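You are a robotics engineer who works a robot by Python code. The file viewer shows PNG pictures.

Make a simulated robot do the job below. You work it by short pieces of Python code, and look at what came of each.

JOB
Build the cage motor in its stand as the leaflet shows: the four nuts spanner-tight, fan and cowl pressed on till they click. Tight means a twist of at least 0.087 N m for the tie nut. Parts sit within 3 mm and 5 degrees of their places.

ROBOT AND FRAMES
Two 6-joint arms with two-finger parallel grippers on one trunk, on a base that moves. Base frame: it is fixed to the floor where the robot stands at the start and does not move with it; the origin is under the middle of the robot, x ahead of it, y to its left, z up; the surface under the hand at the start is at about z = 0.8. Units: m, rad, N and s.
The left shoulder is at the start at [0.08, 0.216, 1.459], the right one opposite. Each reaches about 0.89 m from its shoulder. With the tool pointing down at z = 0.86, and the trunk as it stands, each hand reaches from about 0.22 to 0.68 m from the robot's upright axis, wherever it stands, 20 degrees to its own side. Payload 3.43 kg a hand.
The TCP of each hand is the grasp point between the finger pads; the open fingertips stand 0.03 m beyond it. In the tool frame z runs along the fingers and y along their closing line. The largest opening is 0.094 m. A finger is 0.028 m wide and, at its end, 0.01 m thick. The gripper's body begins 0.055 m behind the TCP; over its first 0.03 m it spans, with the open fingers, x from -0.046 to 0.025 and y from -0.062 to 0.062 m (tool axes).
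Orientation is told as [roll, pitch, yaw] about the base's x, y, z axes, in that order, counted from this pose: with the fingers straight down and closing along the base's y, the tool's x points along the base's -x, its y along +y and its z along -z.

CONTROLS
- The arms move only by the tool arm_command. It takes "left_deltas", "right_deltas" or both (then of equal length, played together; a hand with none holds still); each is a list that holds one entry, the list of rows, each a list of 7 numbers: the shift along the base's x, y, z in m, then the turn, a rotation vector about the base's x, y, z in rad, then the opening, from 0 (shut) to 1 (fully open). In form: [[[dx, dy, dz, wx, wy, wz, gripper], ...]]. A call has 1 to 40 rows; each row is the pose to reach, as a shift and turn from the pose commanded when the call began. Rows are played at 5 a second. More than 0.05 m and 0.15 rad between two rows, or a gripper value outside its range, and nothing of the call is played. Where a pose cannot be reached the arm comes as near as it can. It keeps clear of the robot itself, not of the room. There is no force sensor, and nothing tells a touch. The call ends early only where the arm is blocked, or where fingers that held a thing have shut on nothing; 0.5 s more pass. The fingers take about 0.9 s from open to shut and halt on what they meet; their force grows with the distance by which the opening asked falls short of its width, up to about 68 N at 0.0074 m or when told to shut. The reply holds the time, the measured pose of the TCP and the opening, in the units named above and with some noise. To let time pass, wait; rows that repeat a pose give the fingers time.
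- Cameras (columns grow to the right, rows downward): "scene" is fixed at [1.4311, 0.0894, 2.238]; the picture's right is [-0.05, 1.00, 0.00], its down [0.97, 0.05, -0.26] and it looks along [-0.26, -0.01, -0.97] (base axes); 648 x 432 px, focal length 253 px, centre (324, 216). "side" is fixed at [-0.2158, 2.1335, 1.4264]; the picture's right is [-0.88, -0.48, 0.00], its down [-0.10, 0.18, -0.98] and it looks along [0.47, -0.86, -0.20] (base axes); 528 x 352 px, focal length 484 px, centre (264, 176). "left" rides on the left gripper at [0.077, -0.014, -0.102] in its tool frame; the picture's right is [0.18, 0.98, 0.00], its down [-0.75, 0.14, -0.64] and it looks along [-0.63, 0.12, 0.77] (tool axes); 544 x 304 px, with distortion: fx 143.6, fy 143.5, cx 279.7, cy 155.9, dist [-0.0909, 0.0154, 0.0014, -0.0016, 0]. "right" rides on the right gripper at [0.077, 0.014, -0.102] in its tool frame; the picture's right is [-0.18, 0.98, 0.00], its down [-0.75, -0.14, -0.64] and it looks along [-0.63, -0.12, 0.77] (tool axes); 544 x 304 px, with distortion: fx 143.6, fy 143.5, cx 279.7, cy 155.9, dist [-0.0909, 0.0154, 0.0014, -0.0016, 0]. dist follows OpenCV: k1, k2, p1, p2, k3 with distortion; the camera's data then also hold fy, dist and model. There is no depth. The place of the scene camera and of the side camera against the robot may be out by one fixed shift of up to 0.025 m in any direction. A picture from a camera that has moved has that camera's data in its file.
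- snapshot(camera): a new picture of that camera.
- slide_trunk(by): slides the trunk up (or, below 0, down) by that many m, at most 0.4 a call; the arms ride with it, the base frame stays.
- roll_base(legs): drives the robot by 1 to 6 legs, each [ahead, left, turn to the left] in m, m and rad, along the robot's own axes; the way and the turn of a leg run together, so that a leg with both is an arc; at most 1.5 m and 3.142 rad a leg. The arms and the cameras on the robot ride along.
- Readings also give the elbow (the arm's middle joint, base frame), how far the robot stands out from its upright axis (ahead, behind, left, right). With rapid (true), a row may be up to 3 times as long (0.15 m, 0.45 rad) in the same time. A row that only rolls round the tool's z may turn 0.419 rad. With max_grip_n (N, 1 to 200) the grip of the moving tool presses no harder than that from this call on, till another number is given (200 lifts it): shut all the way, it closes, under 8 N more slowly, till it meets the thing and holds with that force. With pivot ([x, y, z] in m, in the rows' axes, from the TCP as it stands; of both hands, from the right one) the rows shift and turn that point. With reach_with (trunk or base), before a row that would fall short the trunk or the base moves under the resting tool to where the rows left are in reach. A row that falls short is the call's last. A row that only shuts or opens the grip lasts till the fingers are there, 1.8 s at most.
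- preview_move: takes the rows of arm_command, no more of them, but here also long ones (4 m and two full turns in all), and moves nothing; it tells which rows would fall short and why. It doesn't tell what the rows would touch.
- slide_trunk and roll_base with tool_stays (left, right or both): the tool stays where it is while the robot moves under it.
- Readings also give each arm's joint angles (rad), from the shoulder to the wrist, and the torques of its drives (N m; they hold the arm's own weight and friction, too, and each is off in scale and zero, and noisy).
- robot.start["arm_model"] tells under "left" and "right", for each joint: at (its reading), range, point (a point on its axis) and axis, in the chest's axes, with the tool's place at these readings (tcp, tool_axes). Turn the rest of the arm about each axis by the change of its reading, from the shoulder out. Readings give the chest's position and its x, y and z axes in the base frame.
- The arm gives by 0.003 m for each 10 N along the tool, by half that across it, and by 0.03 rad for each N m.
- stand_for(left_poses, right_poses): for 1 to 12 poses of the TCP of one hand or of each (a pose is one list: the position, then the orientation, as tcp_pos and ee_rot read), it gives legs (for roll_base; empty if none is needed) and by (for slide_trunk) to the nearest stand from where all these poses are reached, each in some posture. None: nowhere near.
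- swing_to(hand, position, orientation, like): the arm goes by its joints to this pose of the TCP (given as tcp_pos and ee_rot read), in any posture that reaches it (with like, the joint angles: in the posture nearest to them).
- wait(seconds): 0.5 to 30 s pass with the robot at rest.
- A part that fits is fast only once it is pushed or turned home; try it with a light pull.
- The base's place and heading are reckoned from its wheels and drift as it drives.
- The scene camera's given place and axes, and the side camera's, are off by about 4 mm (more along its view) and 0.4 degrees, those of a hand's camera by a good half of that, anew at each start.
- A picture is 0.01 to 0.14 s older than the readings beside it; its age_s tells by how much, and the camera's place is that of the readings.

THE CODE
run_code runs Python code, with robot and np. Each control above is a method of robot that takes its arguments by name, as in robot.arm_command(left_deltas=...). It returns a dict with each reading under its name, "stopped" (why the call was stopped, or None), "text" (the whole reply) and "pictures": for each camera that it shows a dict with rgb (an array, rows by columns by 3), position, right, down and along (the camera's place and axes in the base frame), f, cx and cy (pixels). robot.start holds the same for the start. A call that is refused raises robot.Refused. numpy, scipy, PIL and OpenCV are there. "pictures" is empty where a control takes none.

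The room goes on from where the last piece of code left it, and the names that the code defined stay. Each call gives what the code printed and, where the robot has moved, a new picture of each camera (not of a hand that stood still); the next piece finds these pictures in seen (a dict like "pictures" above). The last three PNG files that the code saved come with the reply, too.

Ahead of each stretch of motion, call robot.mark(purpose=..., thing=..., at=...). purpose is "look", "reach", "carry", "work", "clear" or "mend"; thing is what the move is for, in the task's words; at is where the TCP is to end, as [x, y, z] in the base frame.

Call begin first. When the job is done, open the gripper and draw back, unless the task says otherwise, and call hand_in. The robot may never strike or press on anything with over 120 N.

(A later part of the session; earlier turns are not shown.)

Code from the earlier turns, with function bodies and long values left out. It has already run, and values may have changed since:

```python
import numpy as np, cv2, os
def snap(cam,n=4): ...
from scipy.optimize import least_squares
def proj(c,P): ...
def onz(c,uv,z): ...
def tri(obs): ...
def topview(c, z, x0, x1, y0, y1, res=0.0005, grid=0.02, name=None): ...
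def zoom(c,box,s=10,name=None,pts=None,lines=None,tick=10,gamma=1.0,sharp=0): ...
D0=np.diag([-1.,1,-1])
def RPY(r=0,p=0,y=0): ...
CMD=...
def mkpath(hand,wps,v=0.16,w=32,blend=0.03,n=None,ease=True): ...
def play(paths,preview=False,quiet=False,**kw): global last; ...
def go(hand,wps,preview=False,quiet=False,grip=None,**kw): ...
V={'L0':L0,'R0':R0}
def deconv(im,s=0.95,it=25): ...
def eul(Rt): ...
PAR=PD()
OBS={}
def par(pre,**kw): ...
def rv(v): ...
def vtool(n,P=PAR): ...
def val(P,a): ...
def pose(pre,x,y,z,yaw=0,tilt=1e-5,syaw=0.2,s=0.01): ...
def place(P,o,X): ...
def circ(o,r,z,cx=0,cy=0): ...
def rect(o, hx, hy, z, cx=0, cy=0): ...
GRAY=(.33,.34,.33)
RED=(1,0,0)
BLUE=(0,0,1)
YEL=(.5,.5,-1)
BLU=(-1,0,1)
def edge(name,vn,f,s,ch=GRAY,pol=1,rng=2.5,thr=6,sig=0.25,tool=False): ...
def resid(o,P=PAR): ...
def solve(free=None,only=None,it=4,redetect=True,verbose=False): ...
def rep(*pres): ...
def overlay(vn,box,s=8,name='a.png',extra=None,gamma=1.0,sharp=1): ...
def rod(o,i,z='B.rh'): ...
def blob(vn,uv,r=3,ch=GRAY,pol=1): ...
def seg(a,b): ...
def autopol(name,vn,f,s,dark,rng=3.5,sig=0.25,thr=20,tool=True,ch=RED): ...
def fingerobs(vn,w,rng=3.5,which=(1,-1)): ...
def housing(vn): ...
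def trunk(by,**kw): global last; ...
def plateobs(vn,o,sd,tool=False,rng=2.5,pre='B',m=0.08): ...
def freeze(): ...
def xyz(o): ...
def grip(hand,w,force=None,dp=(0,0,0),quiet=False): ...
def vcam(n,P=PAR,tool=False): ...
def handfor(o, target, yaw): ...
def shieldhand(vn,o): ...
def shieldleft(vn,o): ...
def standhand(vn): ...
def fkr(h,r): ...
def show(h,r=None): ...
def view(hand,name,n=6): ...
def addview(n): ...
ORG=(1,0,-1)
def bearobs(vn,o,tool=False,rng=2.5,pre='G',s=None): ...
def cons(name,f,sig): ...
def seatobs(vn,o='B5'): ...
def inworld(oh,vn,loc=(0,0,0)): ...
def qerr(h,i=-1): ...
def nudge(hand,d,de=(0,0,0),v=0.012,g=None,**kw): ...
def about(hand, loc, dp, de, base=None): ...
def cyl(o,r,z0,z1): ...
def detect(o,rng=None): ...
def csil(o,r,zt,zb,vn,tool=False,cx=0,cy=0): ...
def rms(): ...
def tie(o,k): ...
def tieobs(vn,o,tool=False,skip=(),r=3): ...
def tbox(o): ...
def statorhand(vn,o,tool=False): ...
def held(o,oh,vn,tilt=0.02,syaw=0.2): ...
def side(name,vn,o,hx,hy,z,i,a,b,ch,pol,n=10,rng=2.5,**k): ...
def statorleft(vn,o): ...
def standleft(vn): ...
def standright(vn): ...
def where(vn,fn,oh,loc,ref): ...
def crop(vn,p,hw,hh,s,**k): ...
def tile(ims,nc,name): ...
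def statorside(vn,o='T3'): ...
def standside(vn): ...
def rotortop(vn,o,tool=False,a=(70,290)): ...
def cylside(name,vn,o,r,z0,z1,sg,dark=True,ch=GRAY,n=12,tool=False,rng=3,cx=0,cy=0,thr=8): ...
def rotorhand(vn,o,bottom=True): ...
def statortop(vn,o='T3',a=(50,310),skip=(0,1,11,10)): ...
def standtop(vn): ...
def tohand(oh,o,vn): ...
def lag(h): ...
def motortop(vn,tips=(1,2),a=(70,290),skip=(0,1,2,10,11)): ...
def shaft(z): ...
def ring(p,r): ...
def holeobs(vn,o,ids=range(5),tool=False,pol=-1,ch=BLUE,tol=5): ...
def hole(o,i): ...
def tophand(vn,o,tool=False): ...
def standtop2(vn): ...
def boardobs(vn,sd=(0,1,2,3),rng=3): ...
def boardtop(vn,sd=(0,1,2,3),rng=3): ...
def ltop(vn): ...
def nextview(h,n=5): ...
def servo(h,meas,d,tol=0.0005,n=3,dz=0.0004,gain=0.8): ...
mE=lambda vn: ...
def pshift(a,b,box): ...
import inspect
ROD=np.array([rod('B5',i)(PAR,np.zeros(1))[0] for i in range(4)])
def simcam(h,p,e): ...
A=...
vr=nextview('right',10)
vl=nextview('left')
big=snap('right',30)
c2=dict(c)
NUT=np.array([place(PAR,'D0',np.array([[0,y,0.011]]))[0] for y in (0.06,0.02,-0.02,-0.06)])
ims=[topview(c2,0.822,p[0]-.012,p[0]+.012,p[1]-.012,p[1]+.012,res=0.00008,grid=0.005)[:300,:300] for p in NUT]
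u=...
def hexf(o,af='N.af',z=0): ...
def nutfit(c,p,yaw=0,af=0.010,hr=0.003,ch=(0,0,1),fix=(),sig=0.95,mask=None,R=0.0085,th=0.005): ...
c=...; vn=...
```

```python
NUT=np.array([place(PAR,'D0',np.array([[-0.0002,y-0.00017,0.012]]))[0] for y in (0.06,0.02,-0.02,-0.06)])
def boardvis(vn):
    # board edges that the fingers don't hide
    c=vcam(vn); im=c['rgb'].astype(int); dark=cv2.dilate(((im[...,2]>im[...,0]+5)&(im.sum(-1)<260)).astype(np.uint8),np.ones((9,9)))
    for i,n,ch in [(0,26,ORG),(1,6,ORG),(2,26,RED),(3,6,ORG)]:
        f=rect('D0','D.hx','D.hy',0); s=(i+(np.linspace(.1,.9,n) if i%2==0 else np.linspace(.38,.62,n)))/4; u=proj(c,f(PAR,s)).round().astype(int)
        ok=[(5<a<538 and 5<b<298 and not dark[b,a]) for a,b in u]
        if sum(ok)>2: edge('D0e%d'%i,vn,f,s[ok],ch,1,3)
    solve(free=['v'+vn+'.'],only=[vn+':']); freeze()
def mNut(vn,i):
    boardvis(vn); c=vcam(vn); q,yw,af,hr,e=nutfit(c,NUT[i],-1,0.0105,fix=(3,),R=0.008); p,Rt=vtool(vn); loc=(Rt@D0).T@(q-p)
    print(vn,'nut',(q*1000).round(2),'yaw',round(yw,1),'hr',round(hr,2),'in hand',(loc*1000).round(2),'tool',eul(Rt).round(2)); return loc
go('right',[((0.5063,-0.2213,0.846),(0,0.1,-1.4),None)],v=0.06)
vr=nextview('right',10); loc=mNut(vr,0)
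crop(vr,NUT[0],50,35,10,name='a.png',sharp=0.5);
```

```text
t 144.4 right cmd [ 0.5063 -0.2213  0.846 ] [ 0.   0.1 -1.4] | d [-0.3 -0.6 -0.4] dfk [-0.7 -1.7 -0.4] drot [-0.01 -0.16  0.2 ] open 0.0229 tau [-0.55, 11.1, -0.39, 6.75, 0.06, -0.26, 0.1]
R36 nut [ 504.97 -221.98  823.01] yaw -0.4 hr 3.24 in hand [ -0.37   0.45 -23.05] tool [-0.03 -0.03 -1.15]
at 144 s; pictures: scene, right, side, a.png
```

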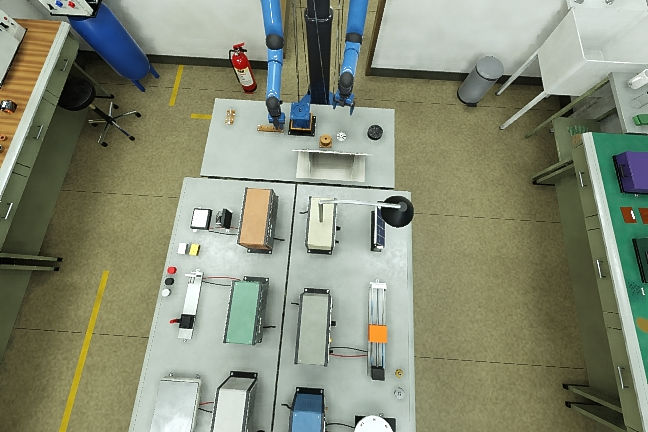

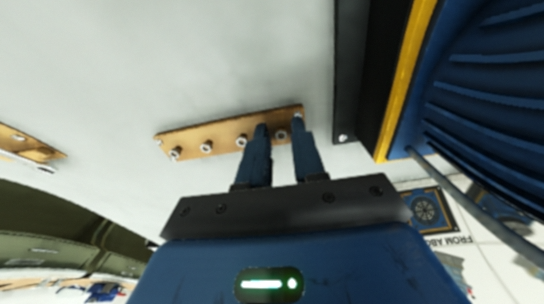

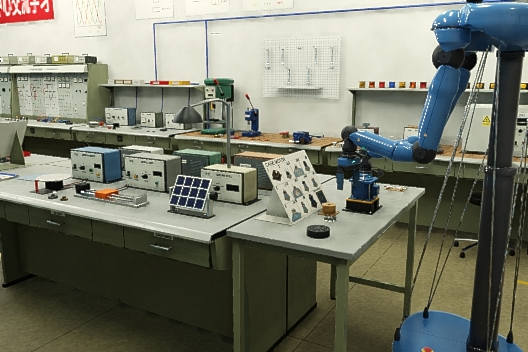

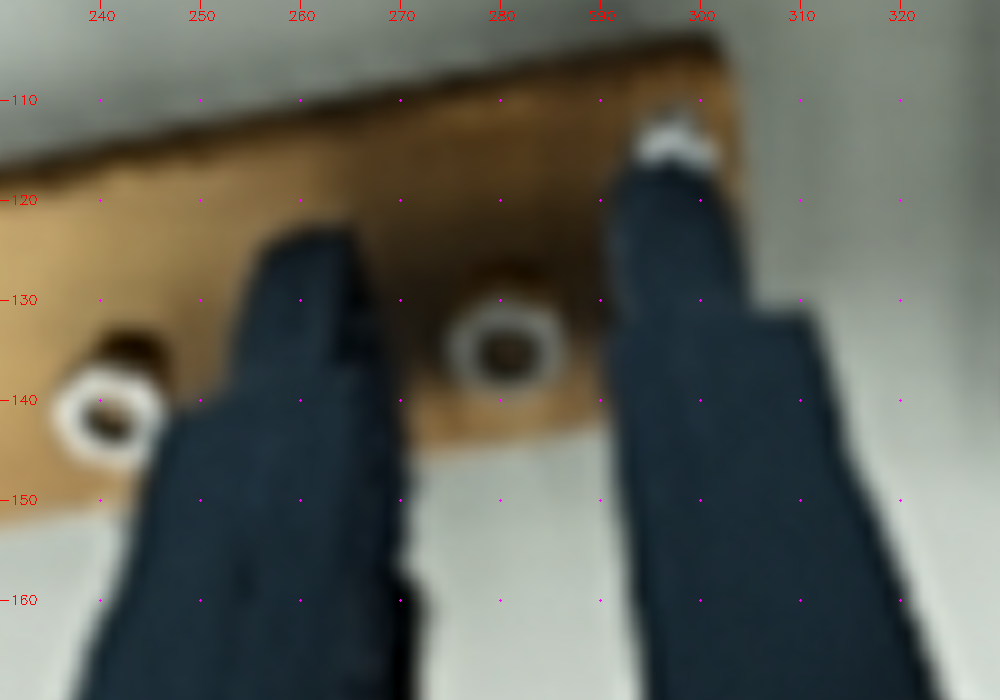

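```python
grip('right',0,force=22)
vr=nextview('right',12)
crop(vr,NUT[0],30,25,16,name='a.png',sharp=0.5,gamma=0.6)
print(last['text'])
```

```text
t 145.8 right cmd [ 0.5063 -0.2213  0.846 ] [ 0.   0.1 -1.4] | d [-0.5 -0.6 -0.8] dfk [ 0.1 -1.7 -0. ] drot [-0.01 -0.22  0.2 ] open 0.0092 tau [-0.12, 11.22, -0.25, 6.35, 0.04, -0.17, 0.07]
t: 145.8
left_tcp_pos: [0.46, 0.1723, 0.9879]
left_ee_rot: [-0.002, -0.001, -0.344]
left_opening: 0.094
left_joint angles: [-0.117, 0.08, 0.0, 1.754, 0.002, -1.834, -0.227]
left_joint torques: [0.13, 11.48, -0.61, 6.2, 0.13, -0.18, 0.0]
left_elbow: [0.1468, 0.2093, 1.1438]
right_tcp_pos: [0.5058, -0.2219, 0.8452]
right_ee_rot: [-0.001, 0.001, -0.021]
right_opening: 0.0092
right_joint angles: [0.014, 0.25, 0.0, 1.084, 0.0, -1.332, 0.007]
right_joint torques: [-0.12, 11.22, -0.25, 6.35, 0.04, -0.17, 0.07]
right_elbow: [0.2035, -0.2165, 1.1608]
right joints allow a turn about the tool's z of: [2.967, -2.967]
trunk travel left (down, up): [-0.835, 0.005]
robot x, y, heading: [0.0022, -0.0013, -0.003]
stands out: [0.551, 0.332, 0.304, 0.305]
chest position: [0.0008, -0.0014, 1.5032]
chest axes: [[1.0, 0.0, -0.0002], [0.0, 1.0, 0.0], [0.0002, 0.0, 1.0]]
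at 146 s; pictures: scene, right, side, a.png
```

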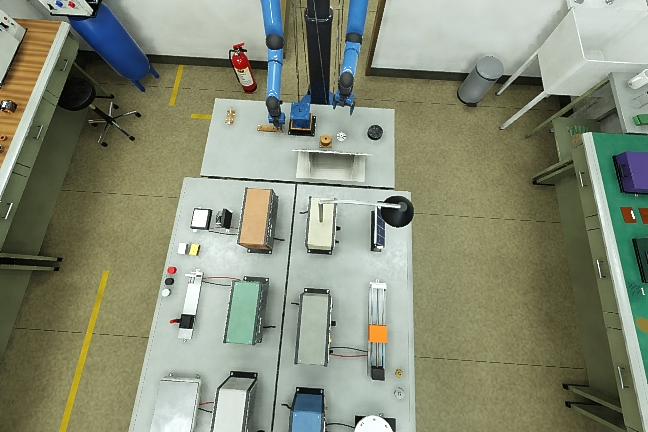

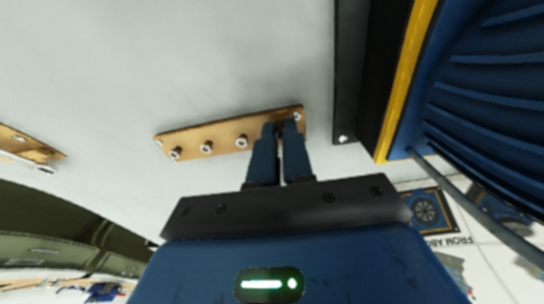

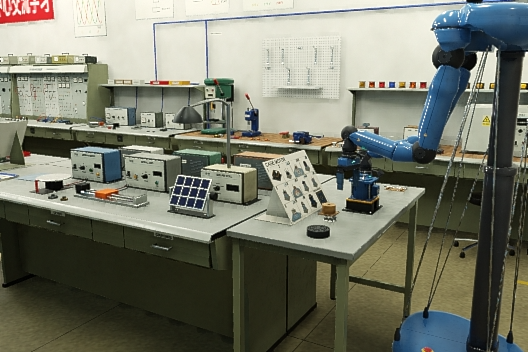

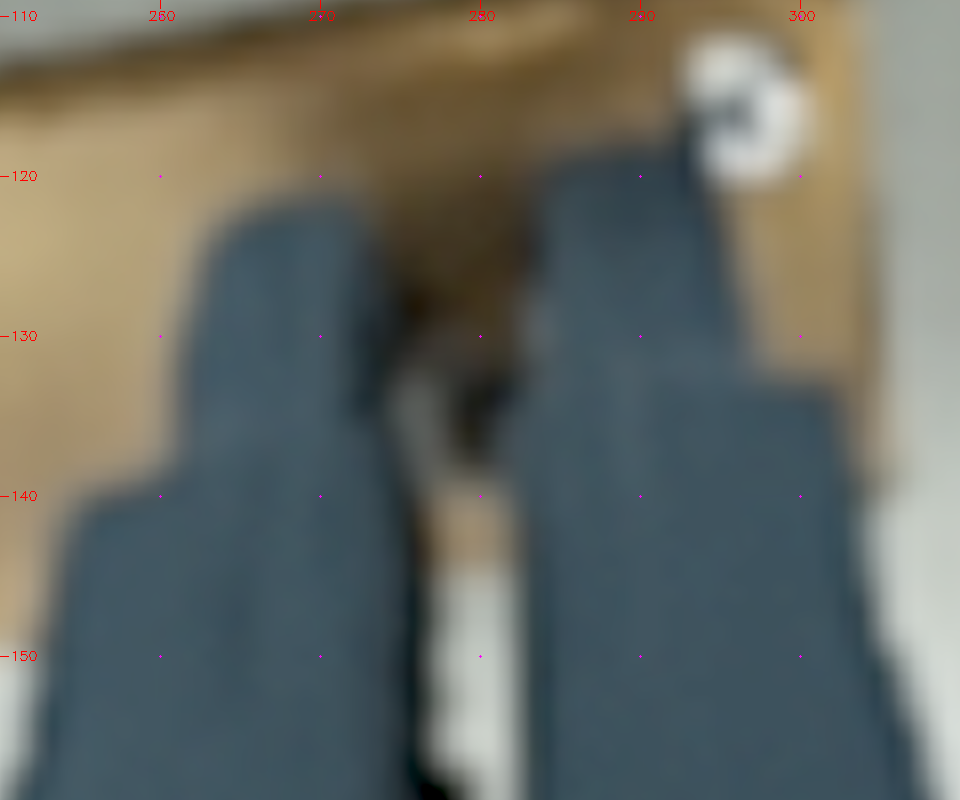

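```python
pose('E1',0.4690,-0.0814,0.9495,-1.22,tilt=1e-5)
ltop('L44'); solve(free=['vL44.'],only=['L44:']); freeze()
def Elines(): return [rect('E1','E.hs','E.hs',0)(PAR,np.linspace(0,1,81)),rect('E1','E.hs','E.hs',-0.010)(PAR,np.linspace(0,1,81))]+cyl('E1',0.04425,0,0.003)+[circ('E1',0.04,0.003)(PAR,np.linspace(0,1,80))]+[ring(p,0.003) for p in ROD]+[ring(p-[0,0,0.012],0.004) for p in ROD]
zoom(vcam('L44'),(205,40,365,185),7,'a.png',sharp=0.5,lines=Elines())
standside('R34'); solve(free=['vR34.'],only=['R34:'],verbose=True); freeze()
zoom(vcam('R34'),(370,20,544,160),6,'b.png',sharp=0.5,lines=Elines())
zoom(vcam('L45'),(0,60,220,200),5,'c.png',sharp=0.5,lines=Elines());
```

```text
R34:S0ro3 n14 0.21; R34:S0ri3 n14 0.11; R34:S0bp3 n14 0.15; R34:S0bp2 n10 0.12; R34:S0ro2 n7 0.32; R34:S0ri2 n7 0.32
at 146 s; pictures: a.png, b.png, c.png
```

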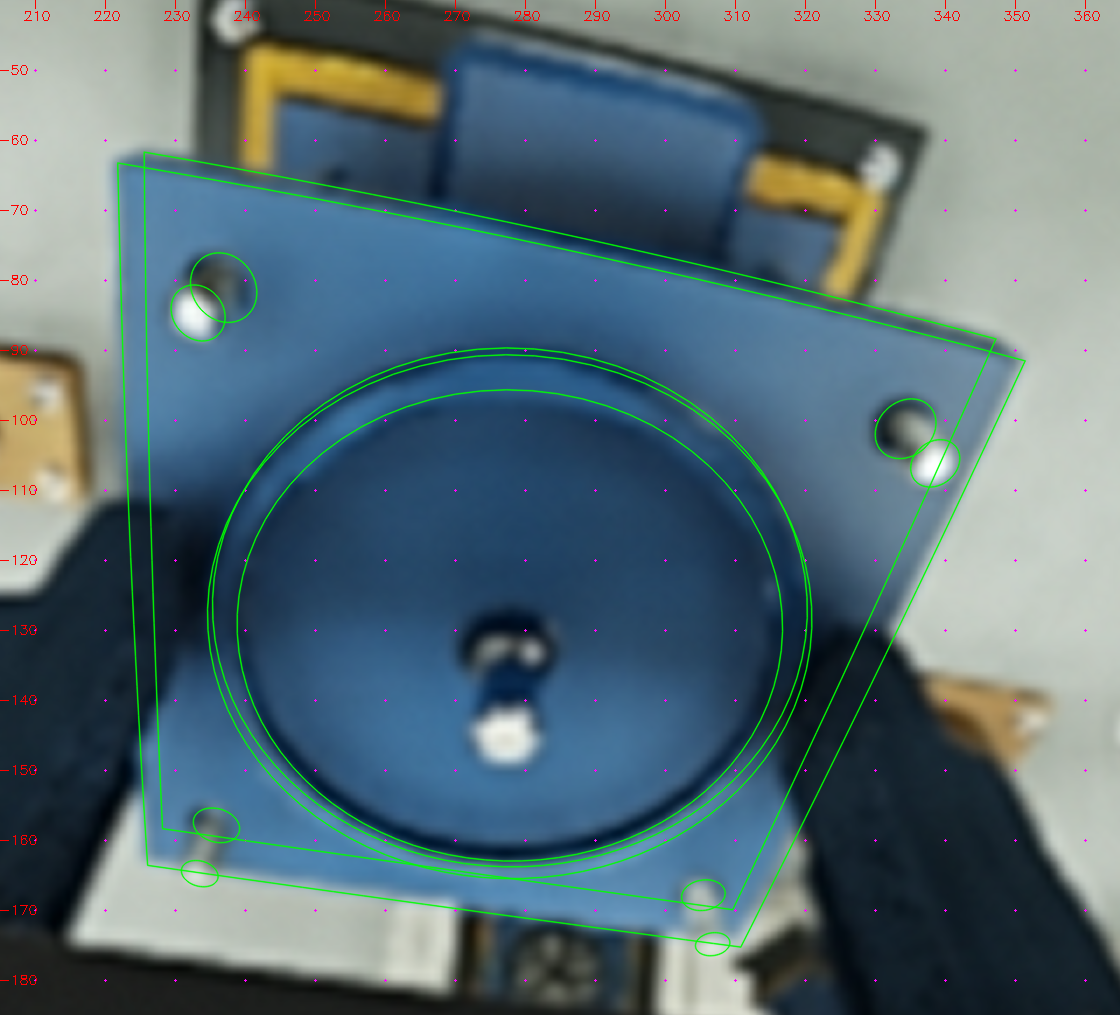

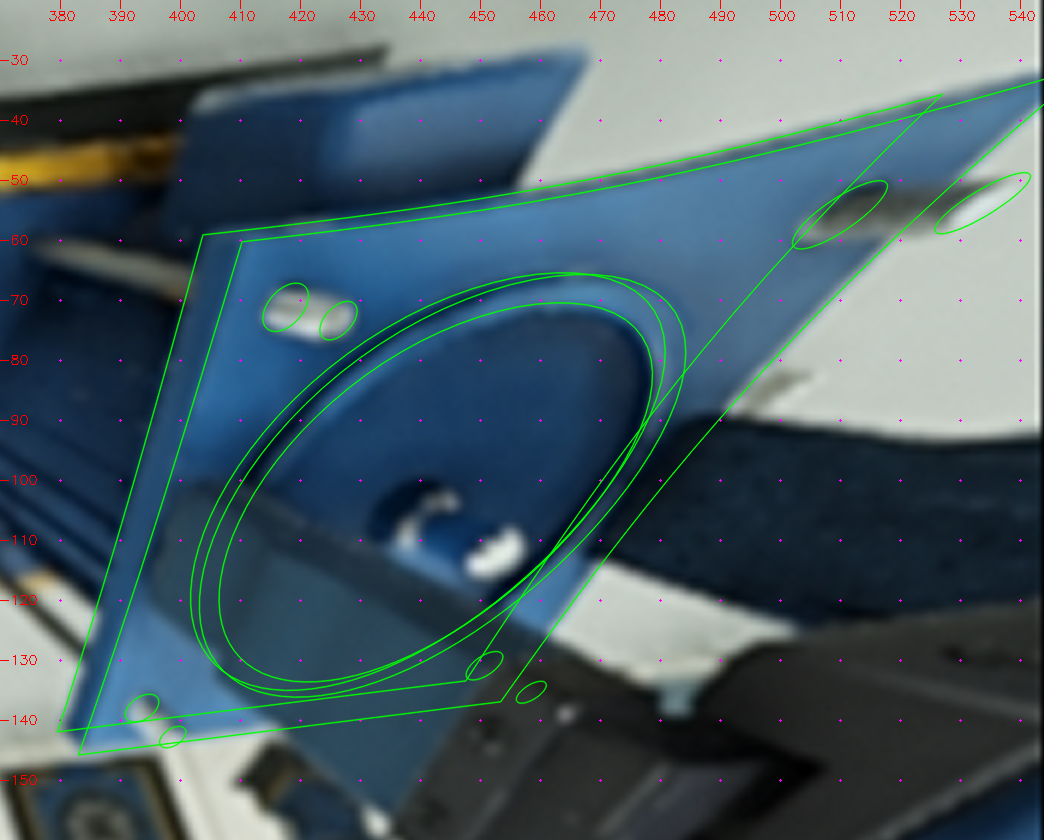

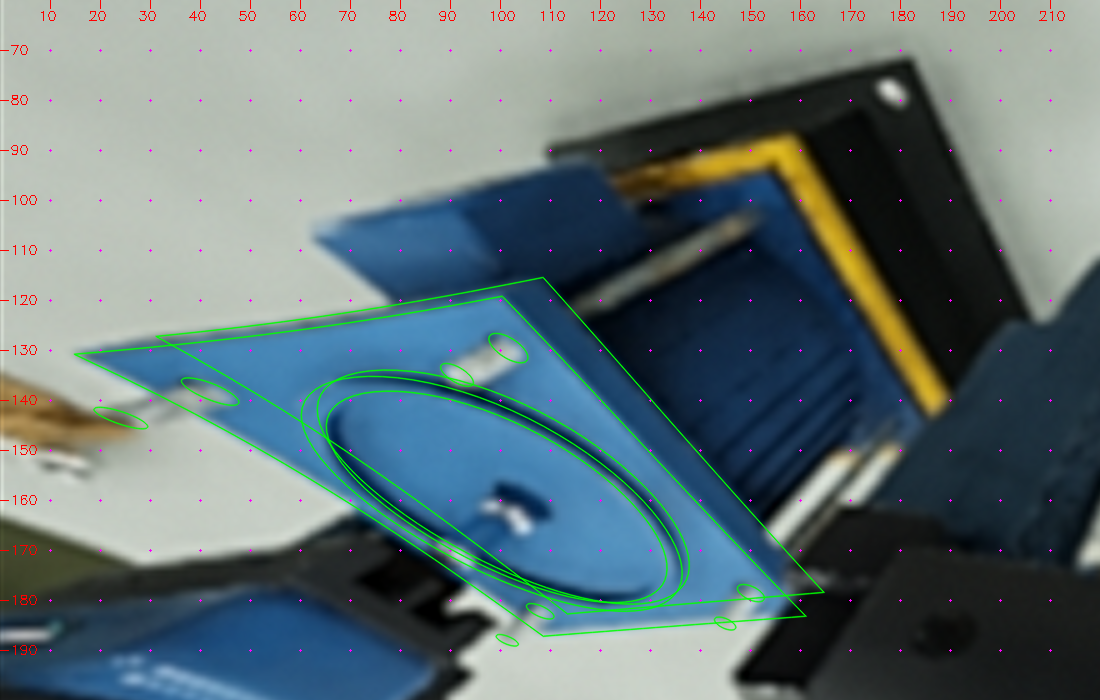

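```python
c=CMD['right']; R3=ROD[3]
A=mkpath('right',[(c['p']+[0,0,0.02],None,None),(c['p']+[0,0,0.06],None,None),((0.507,-0.215,1.005),(0,0,75),None),((R3[0],R3[1],1.012),(0,0,160),None),((R3[0],R3[1],0.9945),(0,0,173),None)],v=0.12,w=40,blend=0.012)
print(len(A),np.abs(np.diff(A[:,5])).max())
play({'right':A},preview=True);
```

```text
27 7.940748926591937
27 every row is in reach
at 146 s; pictures: scene, side
```

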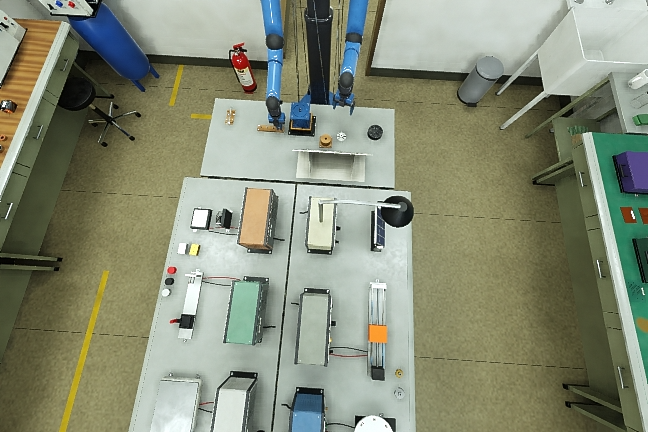

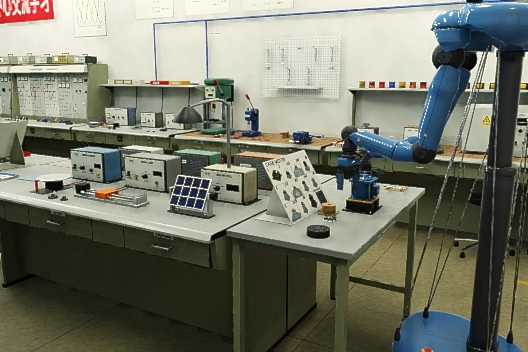

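```python
print(A[12:,:3].round(4).tolist())
robot.mark(purpose='carry',thing='nut',at=[float(R3[0]),float(R3[1]),0.989])
play({'right':A})
vr=nextview('right',12); vl=nextview('left',10); print(vr,vl,last['right_joint angles'],last["right joints allow a turn about the tool's z of"])
zoom(vcam(vr),(205,70,375,190),6,'a.png',sharp=0.5,lines=Elines(),gamma=0.8)
zoom(vcam(vl),(60,150,160,230),10,'b.png',sharp=0.5,gamma=0.8);
```

```text
[[0.507, -0.2152, 1.0009], [0.5073, -0.2099, 1.0054], [0.5077, -0.2016, 1.0061], [0.5082, -0.1933, 1.0067], [0.5086, -0.1849, 1.0074], [0.5091, -0.1766, 1.008], [0.5095, -0.1683, 1.0087], [0.51, -0.16, 1.0093], [0.5104, -0.1516, 1.01], [0.5109, -0.1433, 1.0106], [0.5113, -0.135, 1.0113], [0.5117, -0.1271, 1.0113], [0.5118, -0.1258, 1.0029], [0.5118, -0.1258, 0.9966], [0.5118, -0.1258, 0.9945]]
t 151.5 right cmd [ 0.5118 -0.1258  0.9945] [  0.   0. 173.] | d [-0.   0.9 -0.6] dfk [-0.2 -0.2 -0.2] drot [-0.03  0.11  0.21] open 0.0092 tau [0.19, 11.58, -0.15, 7.21, 0.05, -0.14, 0.12]
R38 L46 [-0.208, 0.244, 0.0, 1.564, 0.0, -1.81, -2.815] [5.76, -0.175]
at 152 s; pictures: scene, right, side, a.png, b.png
```

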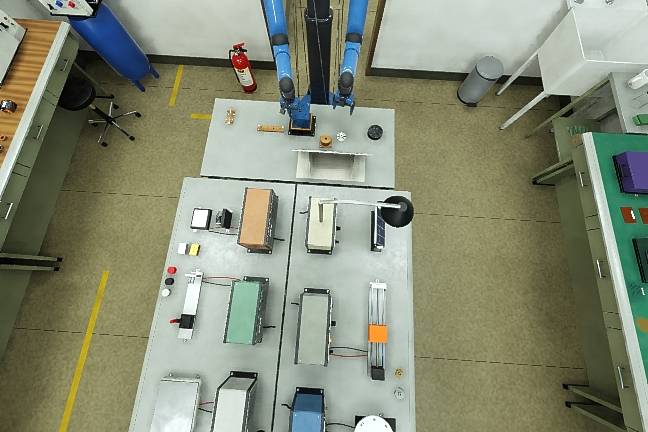

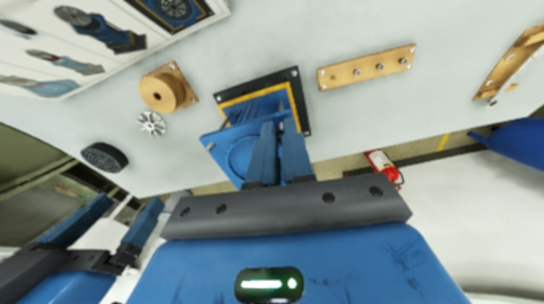

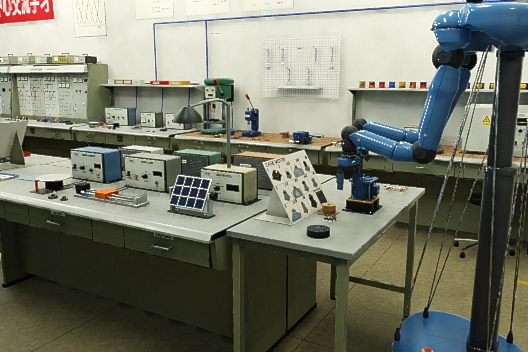

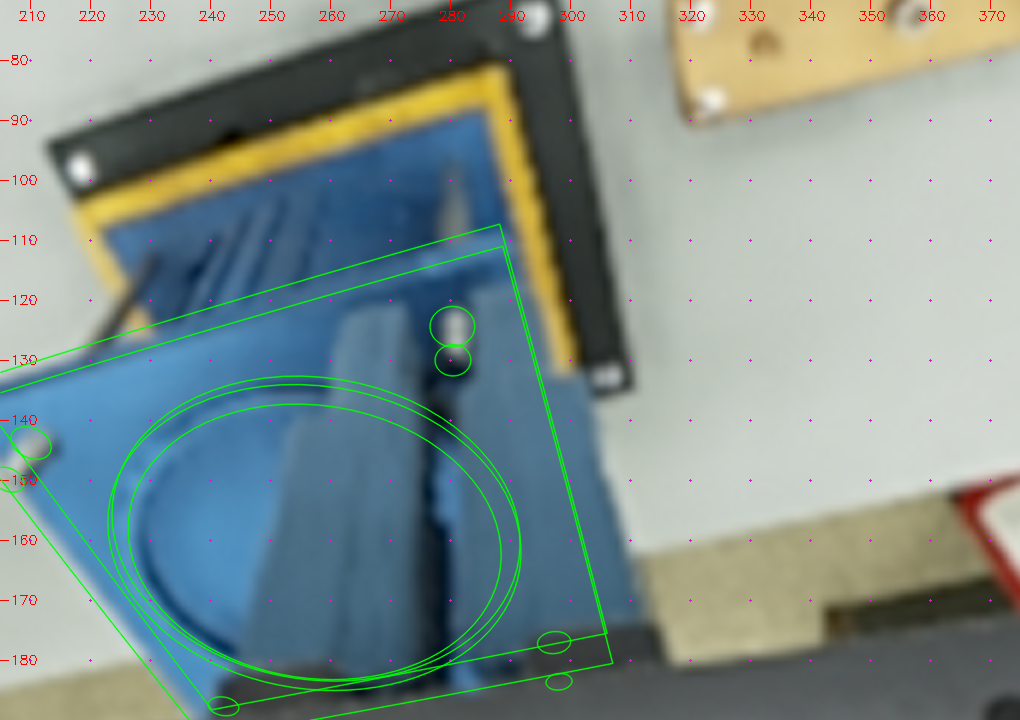

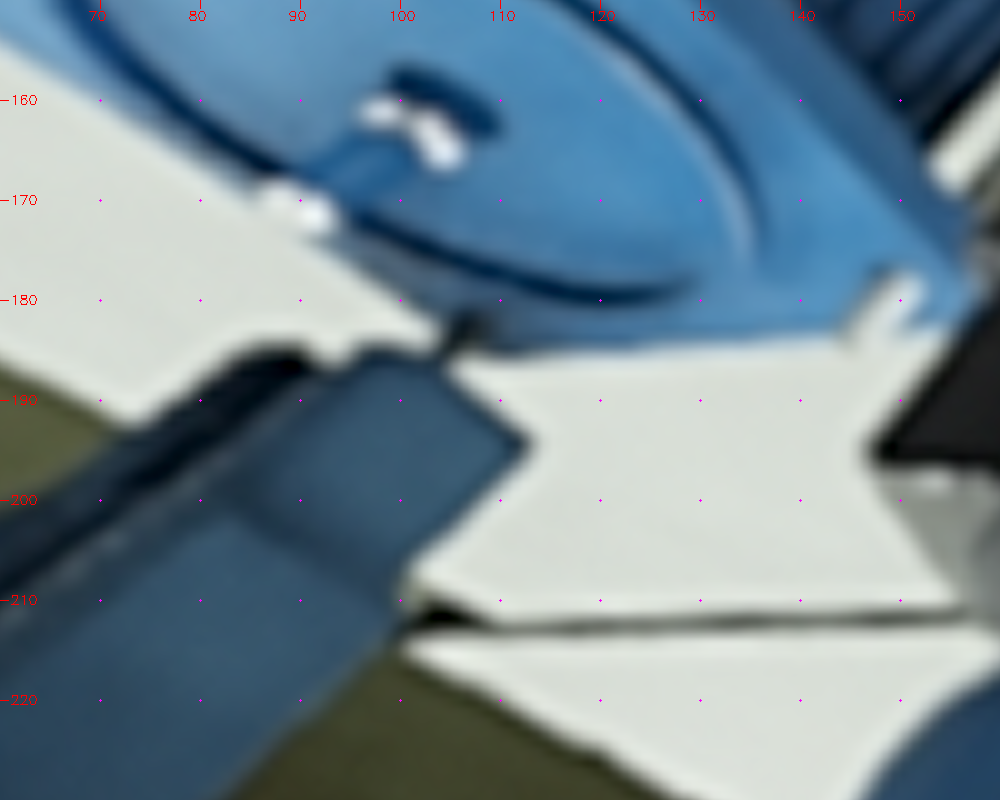

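```python
rep('S','S0','mright','mleft','cam','armL')
print(GRAY,RED,BLUE,BLU,YEL,ORG)
print(sorted(set(k.split('.')[0] for k in PAR if not k.startswith('v'))))
```

```text
S ho=62.35(0.04) hi=57.24(0.04) rt=4.42(0.09) px=75.43(0.06) py=85.54(0.11) pz=-50.15(0.25) pt=3.94(0.47)
S0 x=468.18(0.18) y=-80.84(0.12) z=855.43(0.33) c=-1.25(0.03)
mright x=-5.38(0.14) y=-1.82(0.08) z=8.36(0.30) a=-0.02(0.02) b=0.25(0.04) c=0.33(0.03)
mleft x=-2.12(0.14) y=2.54(0.08) z=3.92(0.29) a=0.11(0.02) b=0.19(0.03) c=-0.28(0.03)
cam du=-0.61(0.05) dv=-0.57(0.07) bias=0.02(0.01)
armL x=0.71(0.20) y=-0.49(0.18) z=-0.18(0.19)
(0.33, 0.34, 0.33) (1, 0, 0) (0, 0, 1) (-1, 0, 1) (0.5, 0.5, -1) (1, 0, -1)
['B', 'B0', 'B1', 'B2', 'B3', 'B4', 'B5', 'BH', 'D', 'D0', 'E', 'E0', 'E1', 'EH', 'F', 'G', 'G1', 'G2', 'G3', 'G5', 'GG', 'GH', 'GH2', 'GH3', 'GL', 'GL2', 'R', 'R0', 'R1', 'R2', 'R2t', 'RH', 'S', 'S0', 'T', 'T0', 'T1', 'T2', 'T3', 'TH', 'armL', 'cam', 'mleft', 'mright', 'ps1']
at 152 s; pictures: none, as the robot has not moved
```

```python
def handboxes(p,Rt,w,own=False):
    B=[]
    for sg in (1,-1):
        y=sorted([sg*w/2,sg*(w/2+0.0105)]); B.append(([-.014,y[0],.006],[.014,y[1],.030]))
        y=sorted([sg*w/2,sg*(w/2+0.019)]); B.append(([-.014,y[0],-.056],[.014,y[1],.009]))
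    B.append(([-.046,-.064,-.085],[.025,.064,-.053])); B.append(([-.046,-.05,-.30],[.04,.05,-.085]))
    if not own: B.append(([.02,-.04,-.15],[.10,.04,-.09]))
    return [(p,Rt,np.array(a),np.array(b)) for a,b in B]
def occluders(vn):
    c=V[vn]; h=c['hand']; o='left' if h=='right' else 'right'; rd=c['rd']
    B=handboxes(*vtool(vn),rd[h+'_opening'],True)+handboxes(*fkr(o,rd),rd[o+'_opening'])
    return B
def hit(cp,X,box,m=0.0):
    p,R,a,b=box; o=(cp-p)@R; d=(X-cp)@R; d=np.where(np.abs(d)<1e-9,1e-9,d)
    t1=(a-m-o)/d; t2=(b+m-o)/d; lo=np.minimum(t1,t2).max(1); hi=np.maximum(t1,t2).min(1)
    return (lo<hi)&(lo<1)&(hi>0)
def autoloc(vn,rng=3,extra=[],dosolve=True,verbose=False,board=True):
    c=vcam(vn); cp=c['position']; HB=occluders(vn)+extra; RE=rv([0,0,PAR['E1.c']]); pE=xyz('E1'); A_=np.array
    MB=[(pE,RE,A_([-.056,-.056,-.011]),A_([.056,.056,0])),(pE,RE,A_([-.082,-.026,-.065]),A_([-.04,.026,-.015]))]+[(pE,RE@rv([0,0,a]),A_([-.052,-.022,-.09]),A_([.052,.022,0])) for a in np.arange(4)*np.pi/4]+[(p,RE,A_([-.003,-.003,-.1]),A_([.003,.003,0])) for p in ROD]
    def add(name,f,s,ch,pol,low=True,sig=0.25):
        X=f(PAR,s); u=proj(c,X); ok=(u[:,0]>25)&(u[:,0]<520)&(u[:,1]>6)&(u[:,1]<297)
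        for b in HB: ok&=~hit(cp,X,b,0.003)
        for b in (MB if low else MB[-4:]): ok&=~hit(cp,X,b,0.003)
        OBS.pop(vn+':'+name,None)
        if ok.sum()>2: edge(name,vn,f,s[ok],ch,pol,rng,sig=sig)
    for i in range(4):
        s=(i+np.linspace(.07,.93,18))/4; ax=i%2; sg=1 if i<2 else -1
        rel=lambda o,h:sg*(rv([0,0,-PAR[o+'.c']])@(cp-xyz(o)))[ax]-PAR[h]
        add('S0ro%d'%i,rect('S0','S.ho','S.ho',(lambda P:-P['S.rt']) if rel('S0','S.ho')>0 else 0),s,YEL,1)
        if rel('S0','S.hi')>0: add('S0ri%d'%i,rect('S0','S.hi','S.hi',0),s,RED,-1)
        r=rel('S0','S.py' if ax else 'S.px')
        if r>-0.05: add('S0bp%d'%i,rect('S0','S.px','S.py',(lambda P:P['S.pz']-P['S.pt']) if r>0 else 'S.pz'),s,GRAY,-1)
        r=rel('E1','E.hs')
        if r>0.004: add('E1pl%d'%i,rect('E1','E.hs','E.hs',lambda P:-P['E1.th']),s,BLU,1,False)
        elif r<-0.002: add('E1pl%d'%i,rect('E1','E.hs','E.hs',0),s,BLU,1,False)
        o=OBS.get(vn+':E1pl%d'%i)
        if o is not None and len(o['s']):
            # keep only samples with a non-blue background
            q=(o['uv']-o['n']*2.5).round().astype(int); bg=c['rgb'][np.clip(q[:,1],0,303),np.clip(q[:,0],0,543)].astype(int); k=(bg[:,2]-bg[:,0]<12)&(bg[:,2]>120)
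            if k.sum()>2: o['s0']=o['s'][k]; detect(o)
            else: OBS.pop(vn+':E1pl%d'%i)
        if board and rel('D0','D.hy' if ax else 'D.hx')<0.0: add('D0e%d'%i,rect('D0','D.hx','D.hy',0),(i+np.linspace(.12,.88,16))/4 if ax==0 else (i+np.linspace(.38,.62,5))/4,ORG,1)
    if dosolve: solve(free=['v'+vn+'.'],only=[vn+':'],verbose=verbose); freeze()
par('E1',th=(0.010,0.001))
for vn in ['R38','L45','L46']: autoloc(vn,verbose=True); rep('v'+vn)
for vn in ['L44','R34']:
    autoloc(vn,verbose=True); rep('v'+vn)
solve(free=['E1.']+['v'+v+'.' for v in ['R38','L45','L46','L44','R34']],only=['R38:','L45:','L46:','L44:','R34:'],verbose=['E1pl']); rep('E1','vR38')
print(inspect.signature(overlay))
zoom(vcam('R38'),(205,70,375,190),6,'a.png',sharp=0.5,lines=Elines(),gamma=0.8);
p,Rt=vtool('R38'); print((p+Rt@D0@[-0.00037,0,-0.028]-ROD[3])*1000, eul(Rt))
```

```text
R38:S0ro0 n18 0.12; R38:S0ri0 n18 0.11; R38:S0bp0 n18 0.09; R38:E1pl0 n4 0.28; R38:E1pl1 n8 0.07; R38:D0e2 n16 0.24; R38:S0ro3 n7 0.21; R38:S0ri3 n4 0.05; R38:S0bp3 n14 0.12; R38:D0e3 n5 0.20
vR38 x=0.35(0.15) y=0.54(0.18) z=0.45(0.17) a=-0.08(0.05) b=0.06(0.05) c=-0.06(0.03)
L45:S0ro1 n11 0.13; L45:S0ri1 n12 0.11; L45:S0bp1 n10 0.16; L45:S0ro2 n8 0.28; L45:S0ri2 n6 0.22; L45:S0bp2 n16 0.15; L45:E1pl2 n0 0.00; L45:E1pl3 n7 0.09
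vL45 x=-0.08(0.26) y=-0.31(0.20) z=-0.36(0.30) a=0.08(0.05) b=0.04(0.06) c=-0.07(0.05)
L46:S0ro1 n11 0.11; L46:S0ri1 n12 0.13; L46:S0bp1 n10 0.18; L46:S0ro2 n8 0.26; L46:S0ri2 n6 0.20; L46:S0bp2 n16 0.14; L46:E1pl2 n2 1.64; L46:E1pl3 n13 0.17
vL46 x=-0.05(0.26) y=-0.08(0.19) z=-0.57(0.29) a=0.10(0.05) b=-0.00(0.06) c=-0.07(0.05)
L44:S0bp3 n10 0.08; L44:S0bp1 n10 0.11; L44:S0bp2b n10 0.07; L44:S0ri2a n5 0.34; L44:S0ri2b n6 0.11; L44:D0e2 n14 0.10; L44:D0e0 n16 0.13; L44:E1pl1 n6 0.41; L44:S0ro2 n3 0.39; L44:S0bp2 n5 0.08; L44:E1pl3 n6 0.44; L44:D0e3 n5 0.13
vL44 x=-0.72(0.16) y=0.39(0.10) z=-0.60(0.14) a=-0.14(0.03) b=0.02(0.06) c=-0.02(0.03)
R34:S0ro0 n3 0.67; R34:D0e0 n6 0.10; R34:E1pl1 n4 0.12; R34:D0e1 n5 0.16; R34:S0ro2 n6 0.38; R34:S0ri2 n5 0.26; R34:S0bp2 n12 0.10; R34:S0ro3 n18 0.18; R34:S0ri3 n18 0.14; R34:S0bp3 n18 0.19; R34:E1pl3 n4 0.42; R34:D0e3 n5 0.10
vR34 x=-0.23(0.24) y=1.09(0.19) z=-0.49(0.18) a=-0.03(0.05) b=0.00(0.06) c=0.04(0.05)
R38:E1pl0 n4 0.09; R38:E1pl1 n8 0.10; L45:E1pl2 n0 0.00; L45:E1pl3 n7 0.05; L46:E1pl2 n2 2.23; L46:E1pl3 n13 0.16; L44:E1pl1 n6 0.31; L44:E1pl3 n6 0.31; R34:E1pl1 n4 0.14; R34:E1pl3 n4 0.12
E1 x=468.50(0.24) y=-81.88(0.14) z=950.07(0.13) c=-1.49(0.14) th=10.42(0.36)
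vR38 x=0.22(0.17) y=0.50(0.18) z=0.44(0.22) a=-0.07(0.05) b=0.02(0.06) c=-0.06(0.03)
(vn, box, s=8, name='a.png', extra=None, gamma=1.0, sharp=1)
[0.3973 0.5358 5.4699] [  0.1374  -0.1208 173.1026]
at 152 s; pictures: a.png
```

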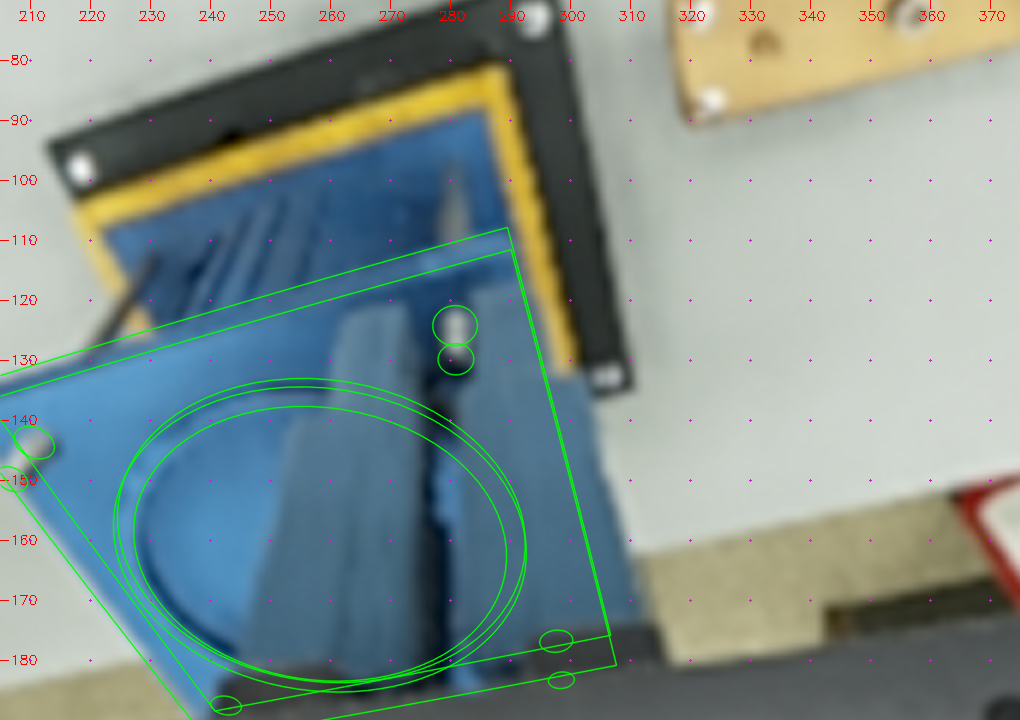

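```python
def torows(hand,A):
    c=CMD[hand]; R0i=RPY(*c['e']).inv(); out=[]
    for a in A:
        w=np.array([0,0,np.radians(a[5]-c['e'][2])]) if np.allclose(a[3:5],c['e'][:2],atol=1e-7) else (RPY(*a[3:6])*R0i).as_rotvec()
        out.append([float(x) for x in np.r_[a[:3]-c['p'],w,a[6]]])
    return out
NH=np.array([-0.00037,0,-0.028])
def mR(i,n=8):
    vn=nextview('right',n); autoloc(vn); p,Rt=vtool(vn); d=p+Rt@D0@NH-ROD[i]
    print(vn,'nut bottom - rod tip',(d*1000).round(2),'tcp-cmd',((p-CMD['right']['p'])*1000).round(2),'tool',eul(Rt).round(2)); return vn,d
nudge('right',[-0.0004,-0.0007,-0.0045],v=0.01)
vr,d=mR(3)
crop(vr,ROD[3],30,25,16,name='a.png',sharp=0.5,gamma=0.6);
```

```text
t 152.7 right cmd [ 0.5114 -0.1265  0.99  ] [  0.   0. 173.] | d [-1.9  0.4  0.8] dfk [-0.5 -1.5  0.8] drot [-0.04  0.16 -0.02] open 0.0092 tau [0.26, 12.48, -0.2, 7.04, 0.02, -0.1, 0.02]
R39 nut bottom - rod tip [-0.32 -0.72  1.84] tcp-cmd [-0.21  0.08  1.31] tool [  0.12  -0.16 172.97]
at 153 s; pictures: scene, right, side, a.png
```

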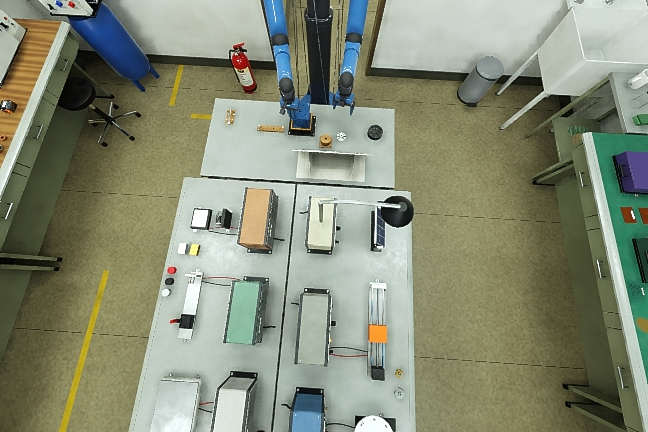

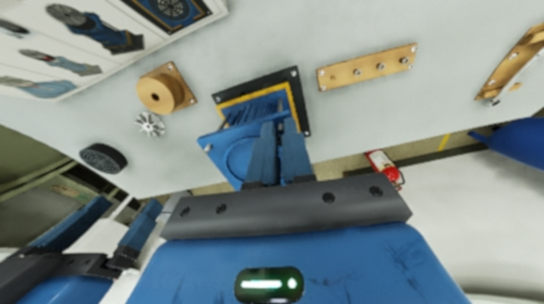

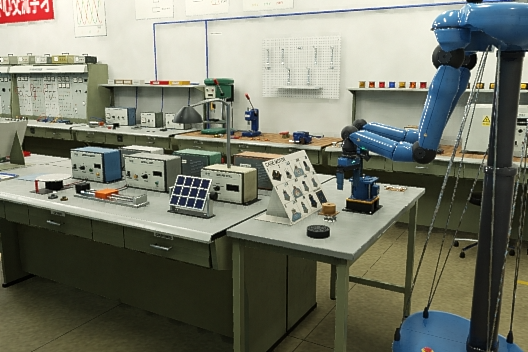

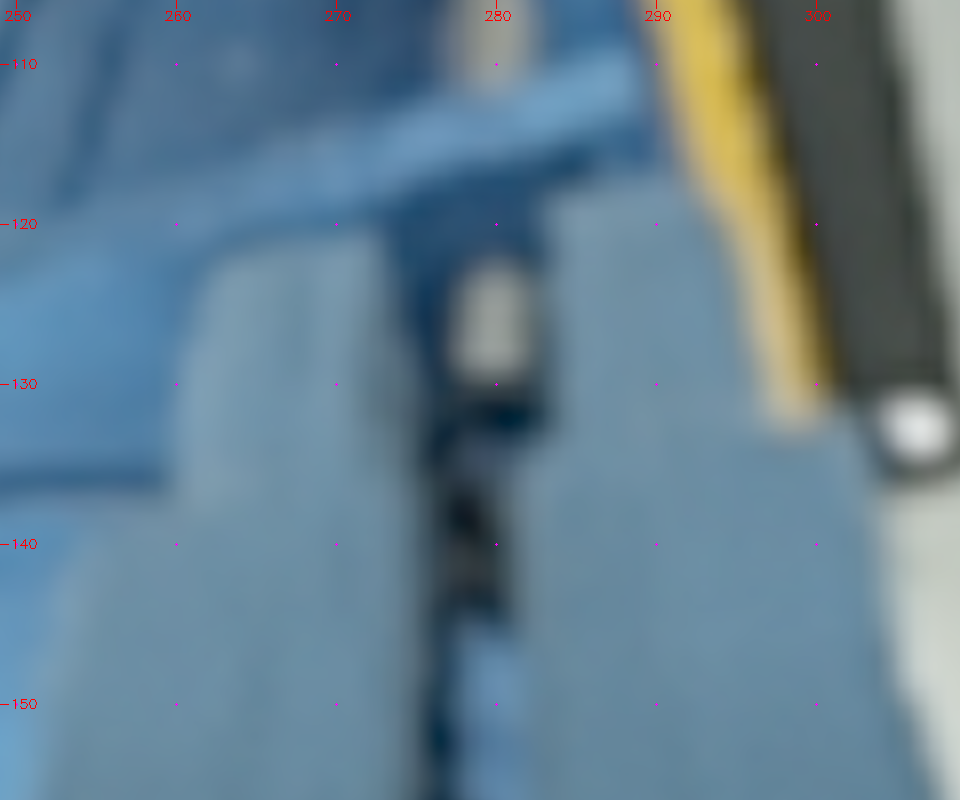

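```python
V['R39']['rgb']=snap('right',30)['rgb']
def hexl(p,yaw=0,af=0.01): a=np.radians(yaw+60*np.arange(7)); return np.array(p)+af/np.sqrt(3)*np.stack([np.cos(a),np.sin(a),0*a],1)
ims=[]
for L in (0,1):
  for vn in ['R36','R37','R38','R39']:
    c=vcam(vn,tool='H'); c['rgb']=np.clip(deconv(c['rgb'],it=15).astype(float)*2.0,0,255).astype(np.uint8)
    ims.append(zoom(c,(268,116,292,152),14,gamma=0.7,tick=5,lines=[hexl(NH),hexl(NH+[0,0,.005]),ring(NH+[0,0,.005],.003)] if L else None))
tile(ims,4,'a.png')
```

```text
at 153 s; pictures: a.png
```

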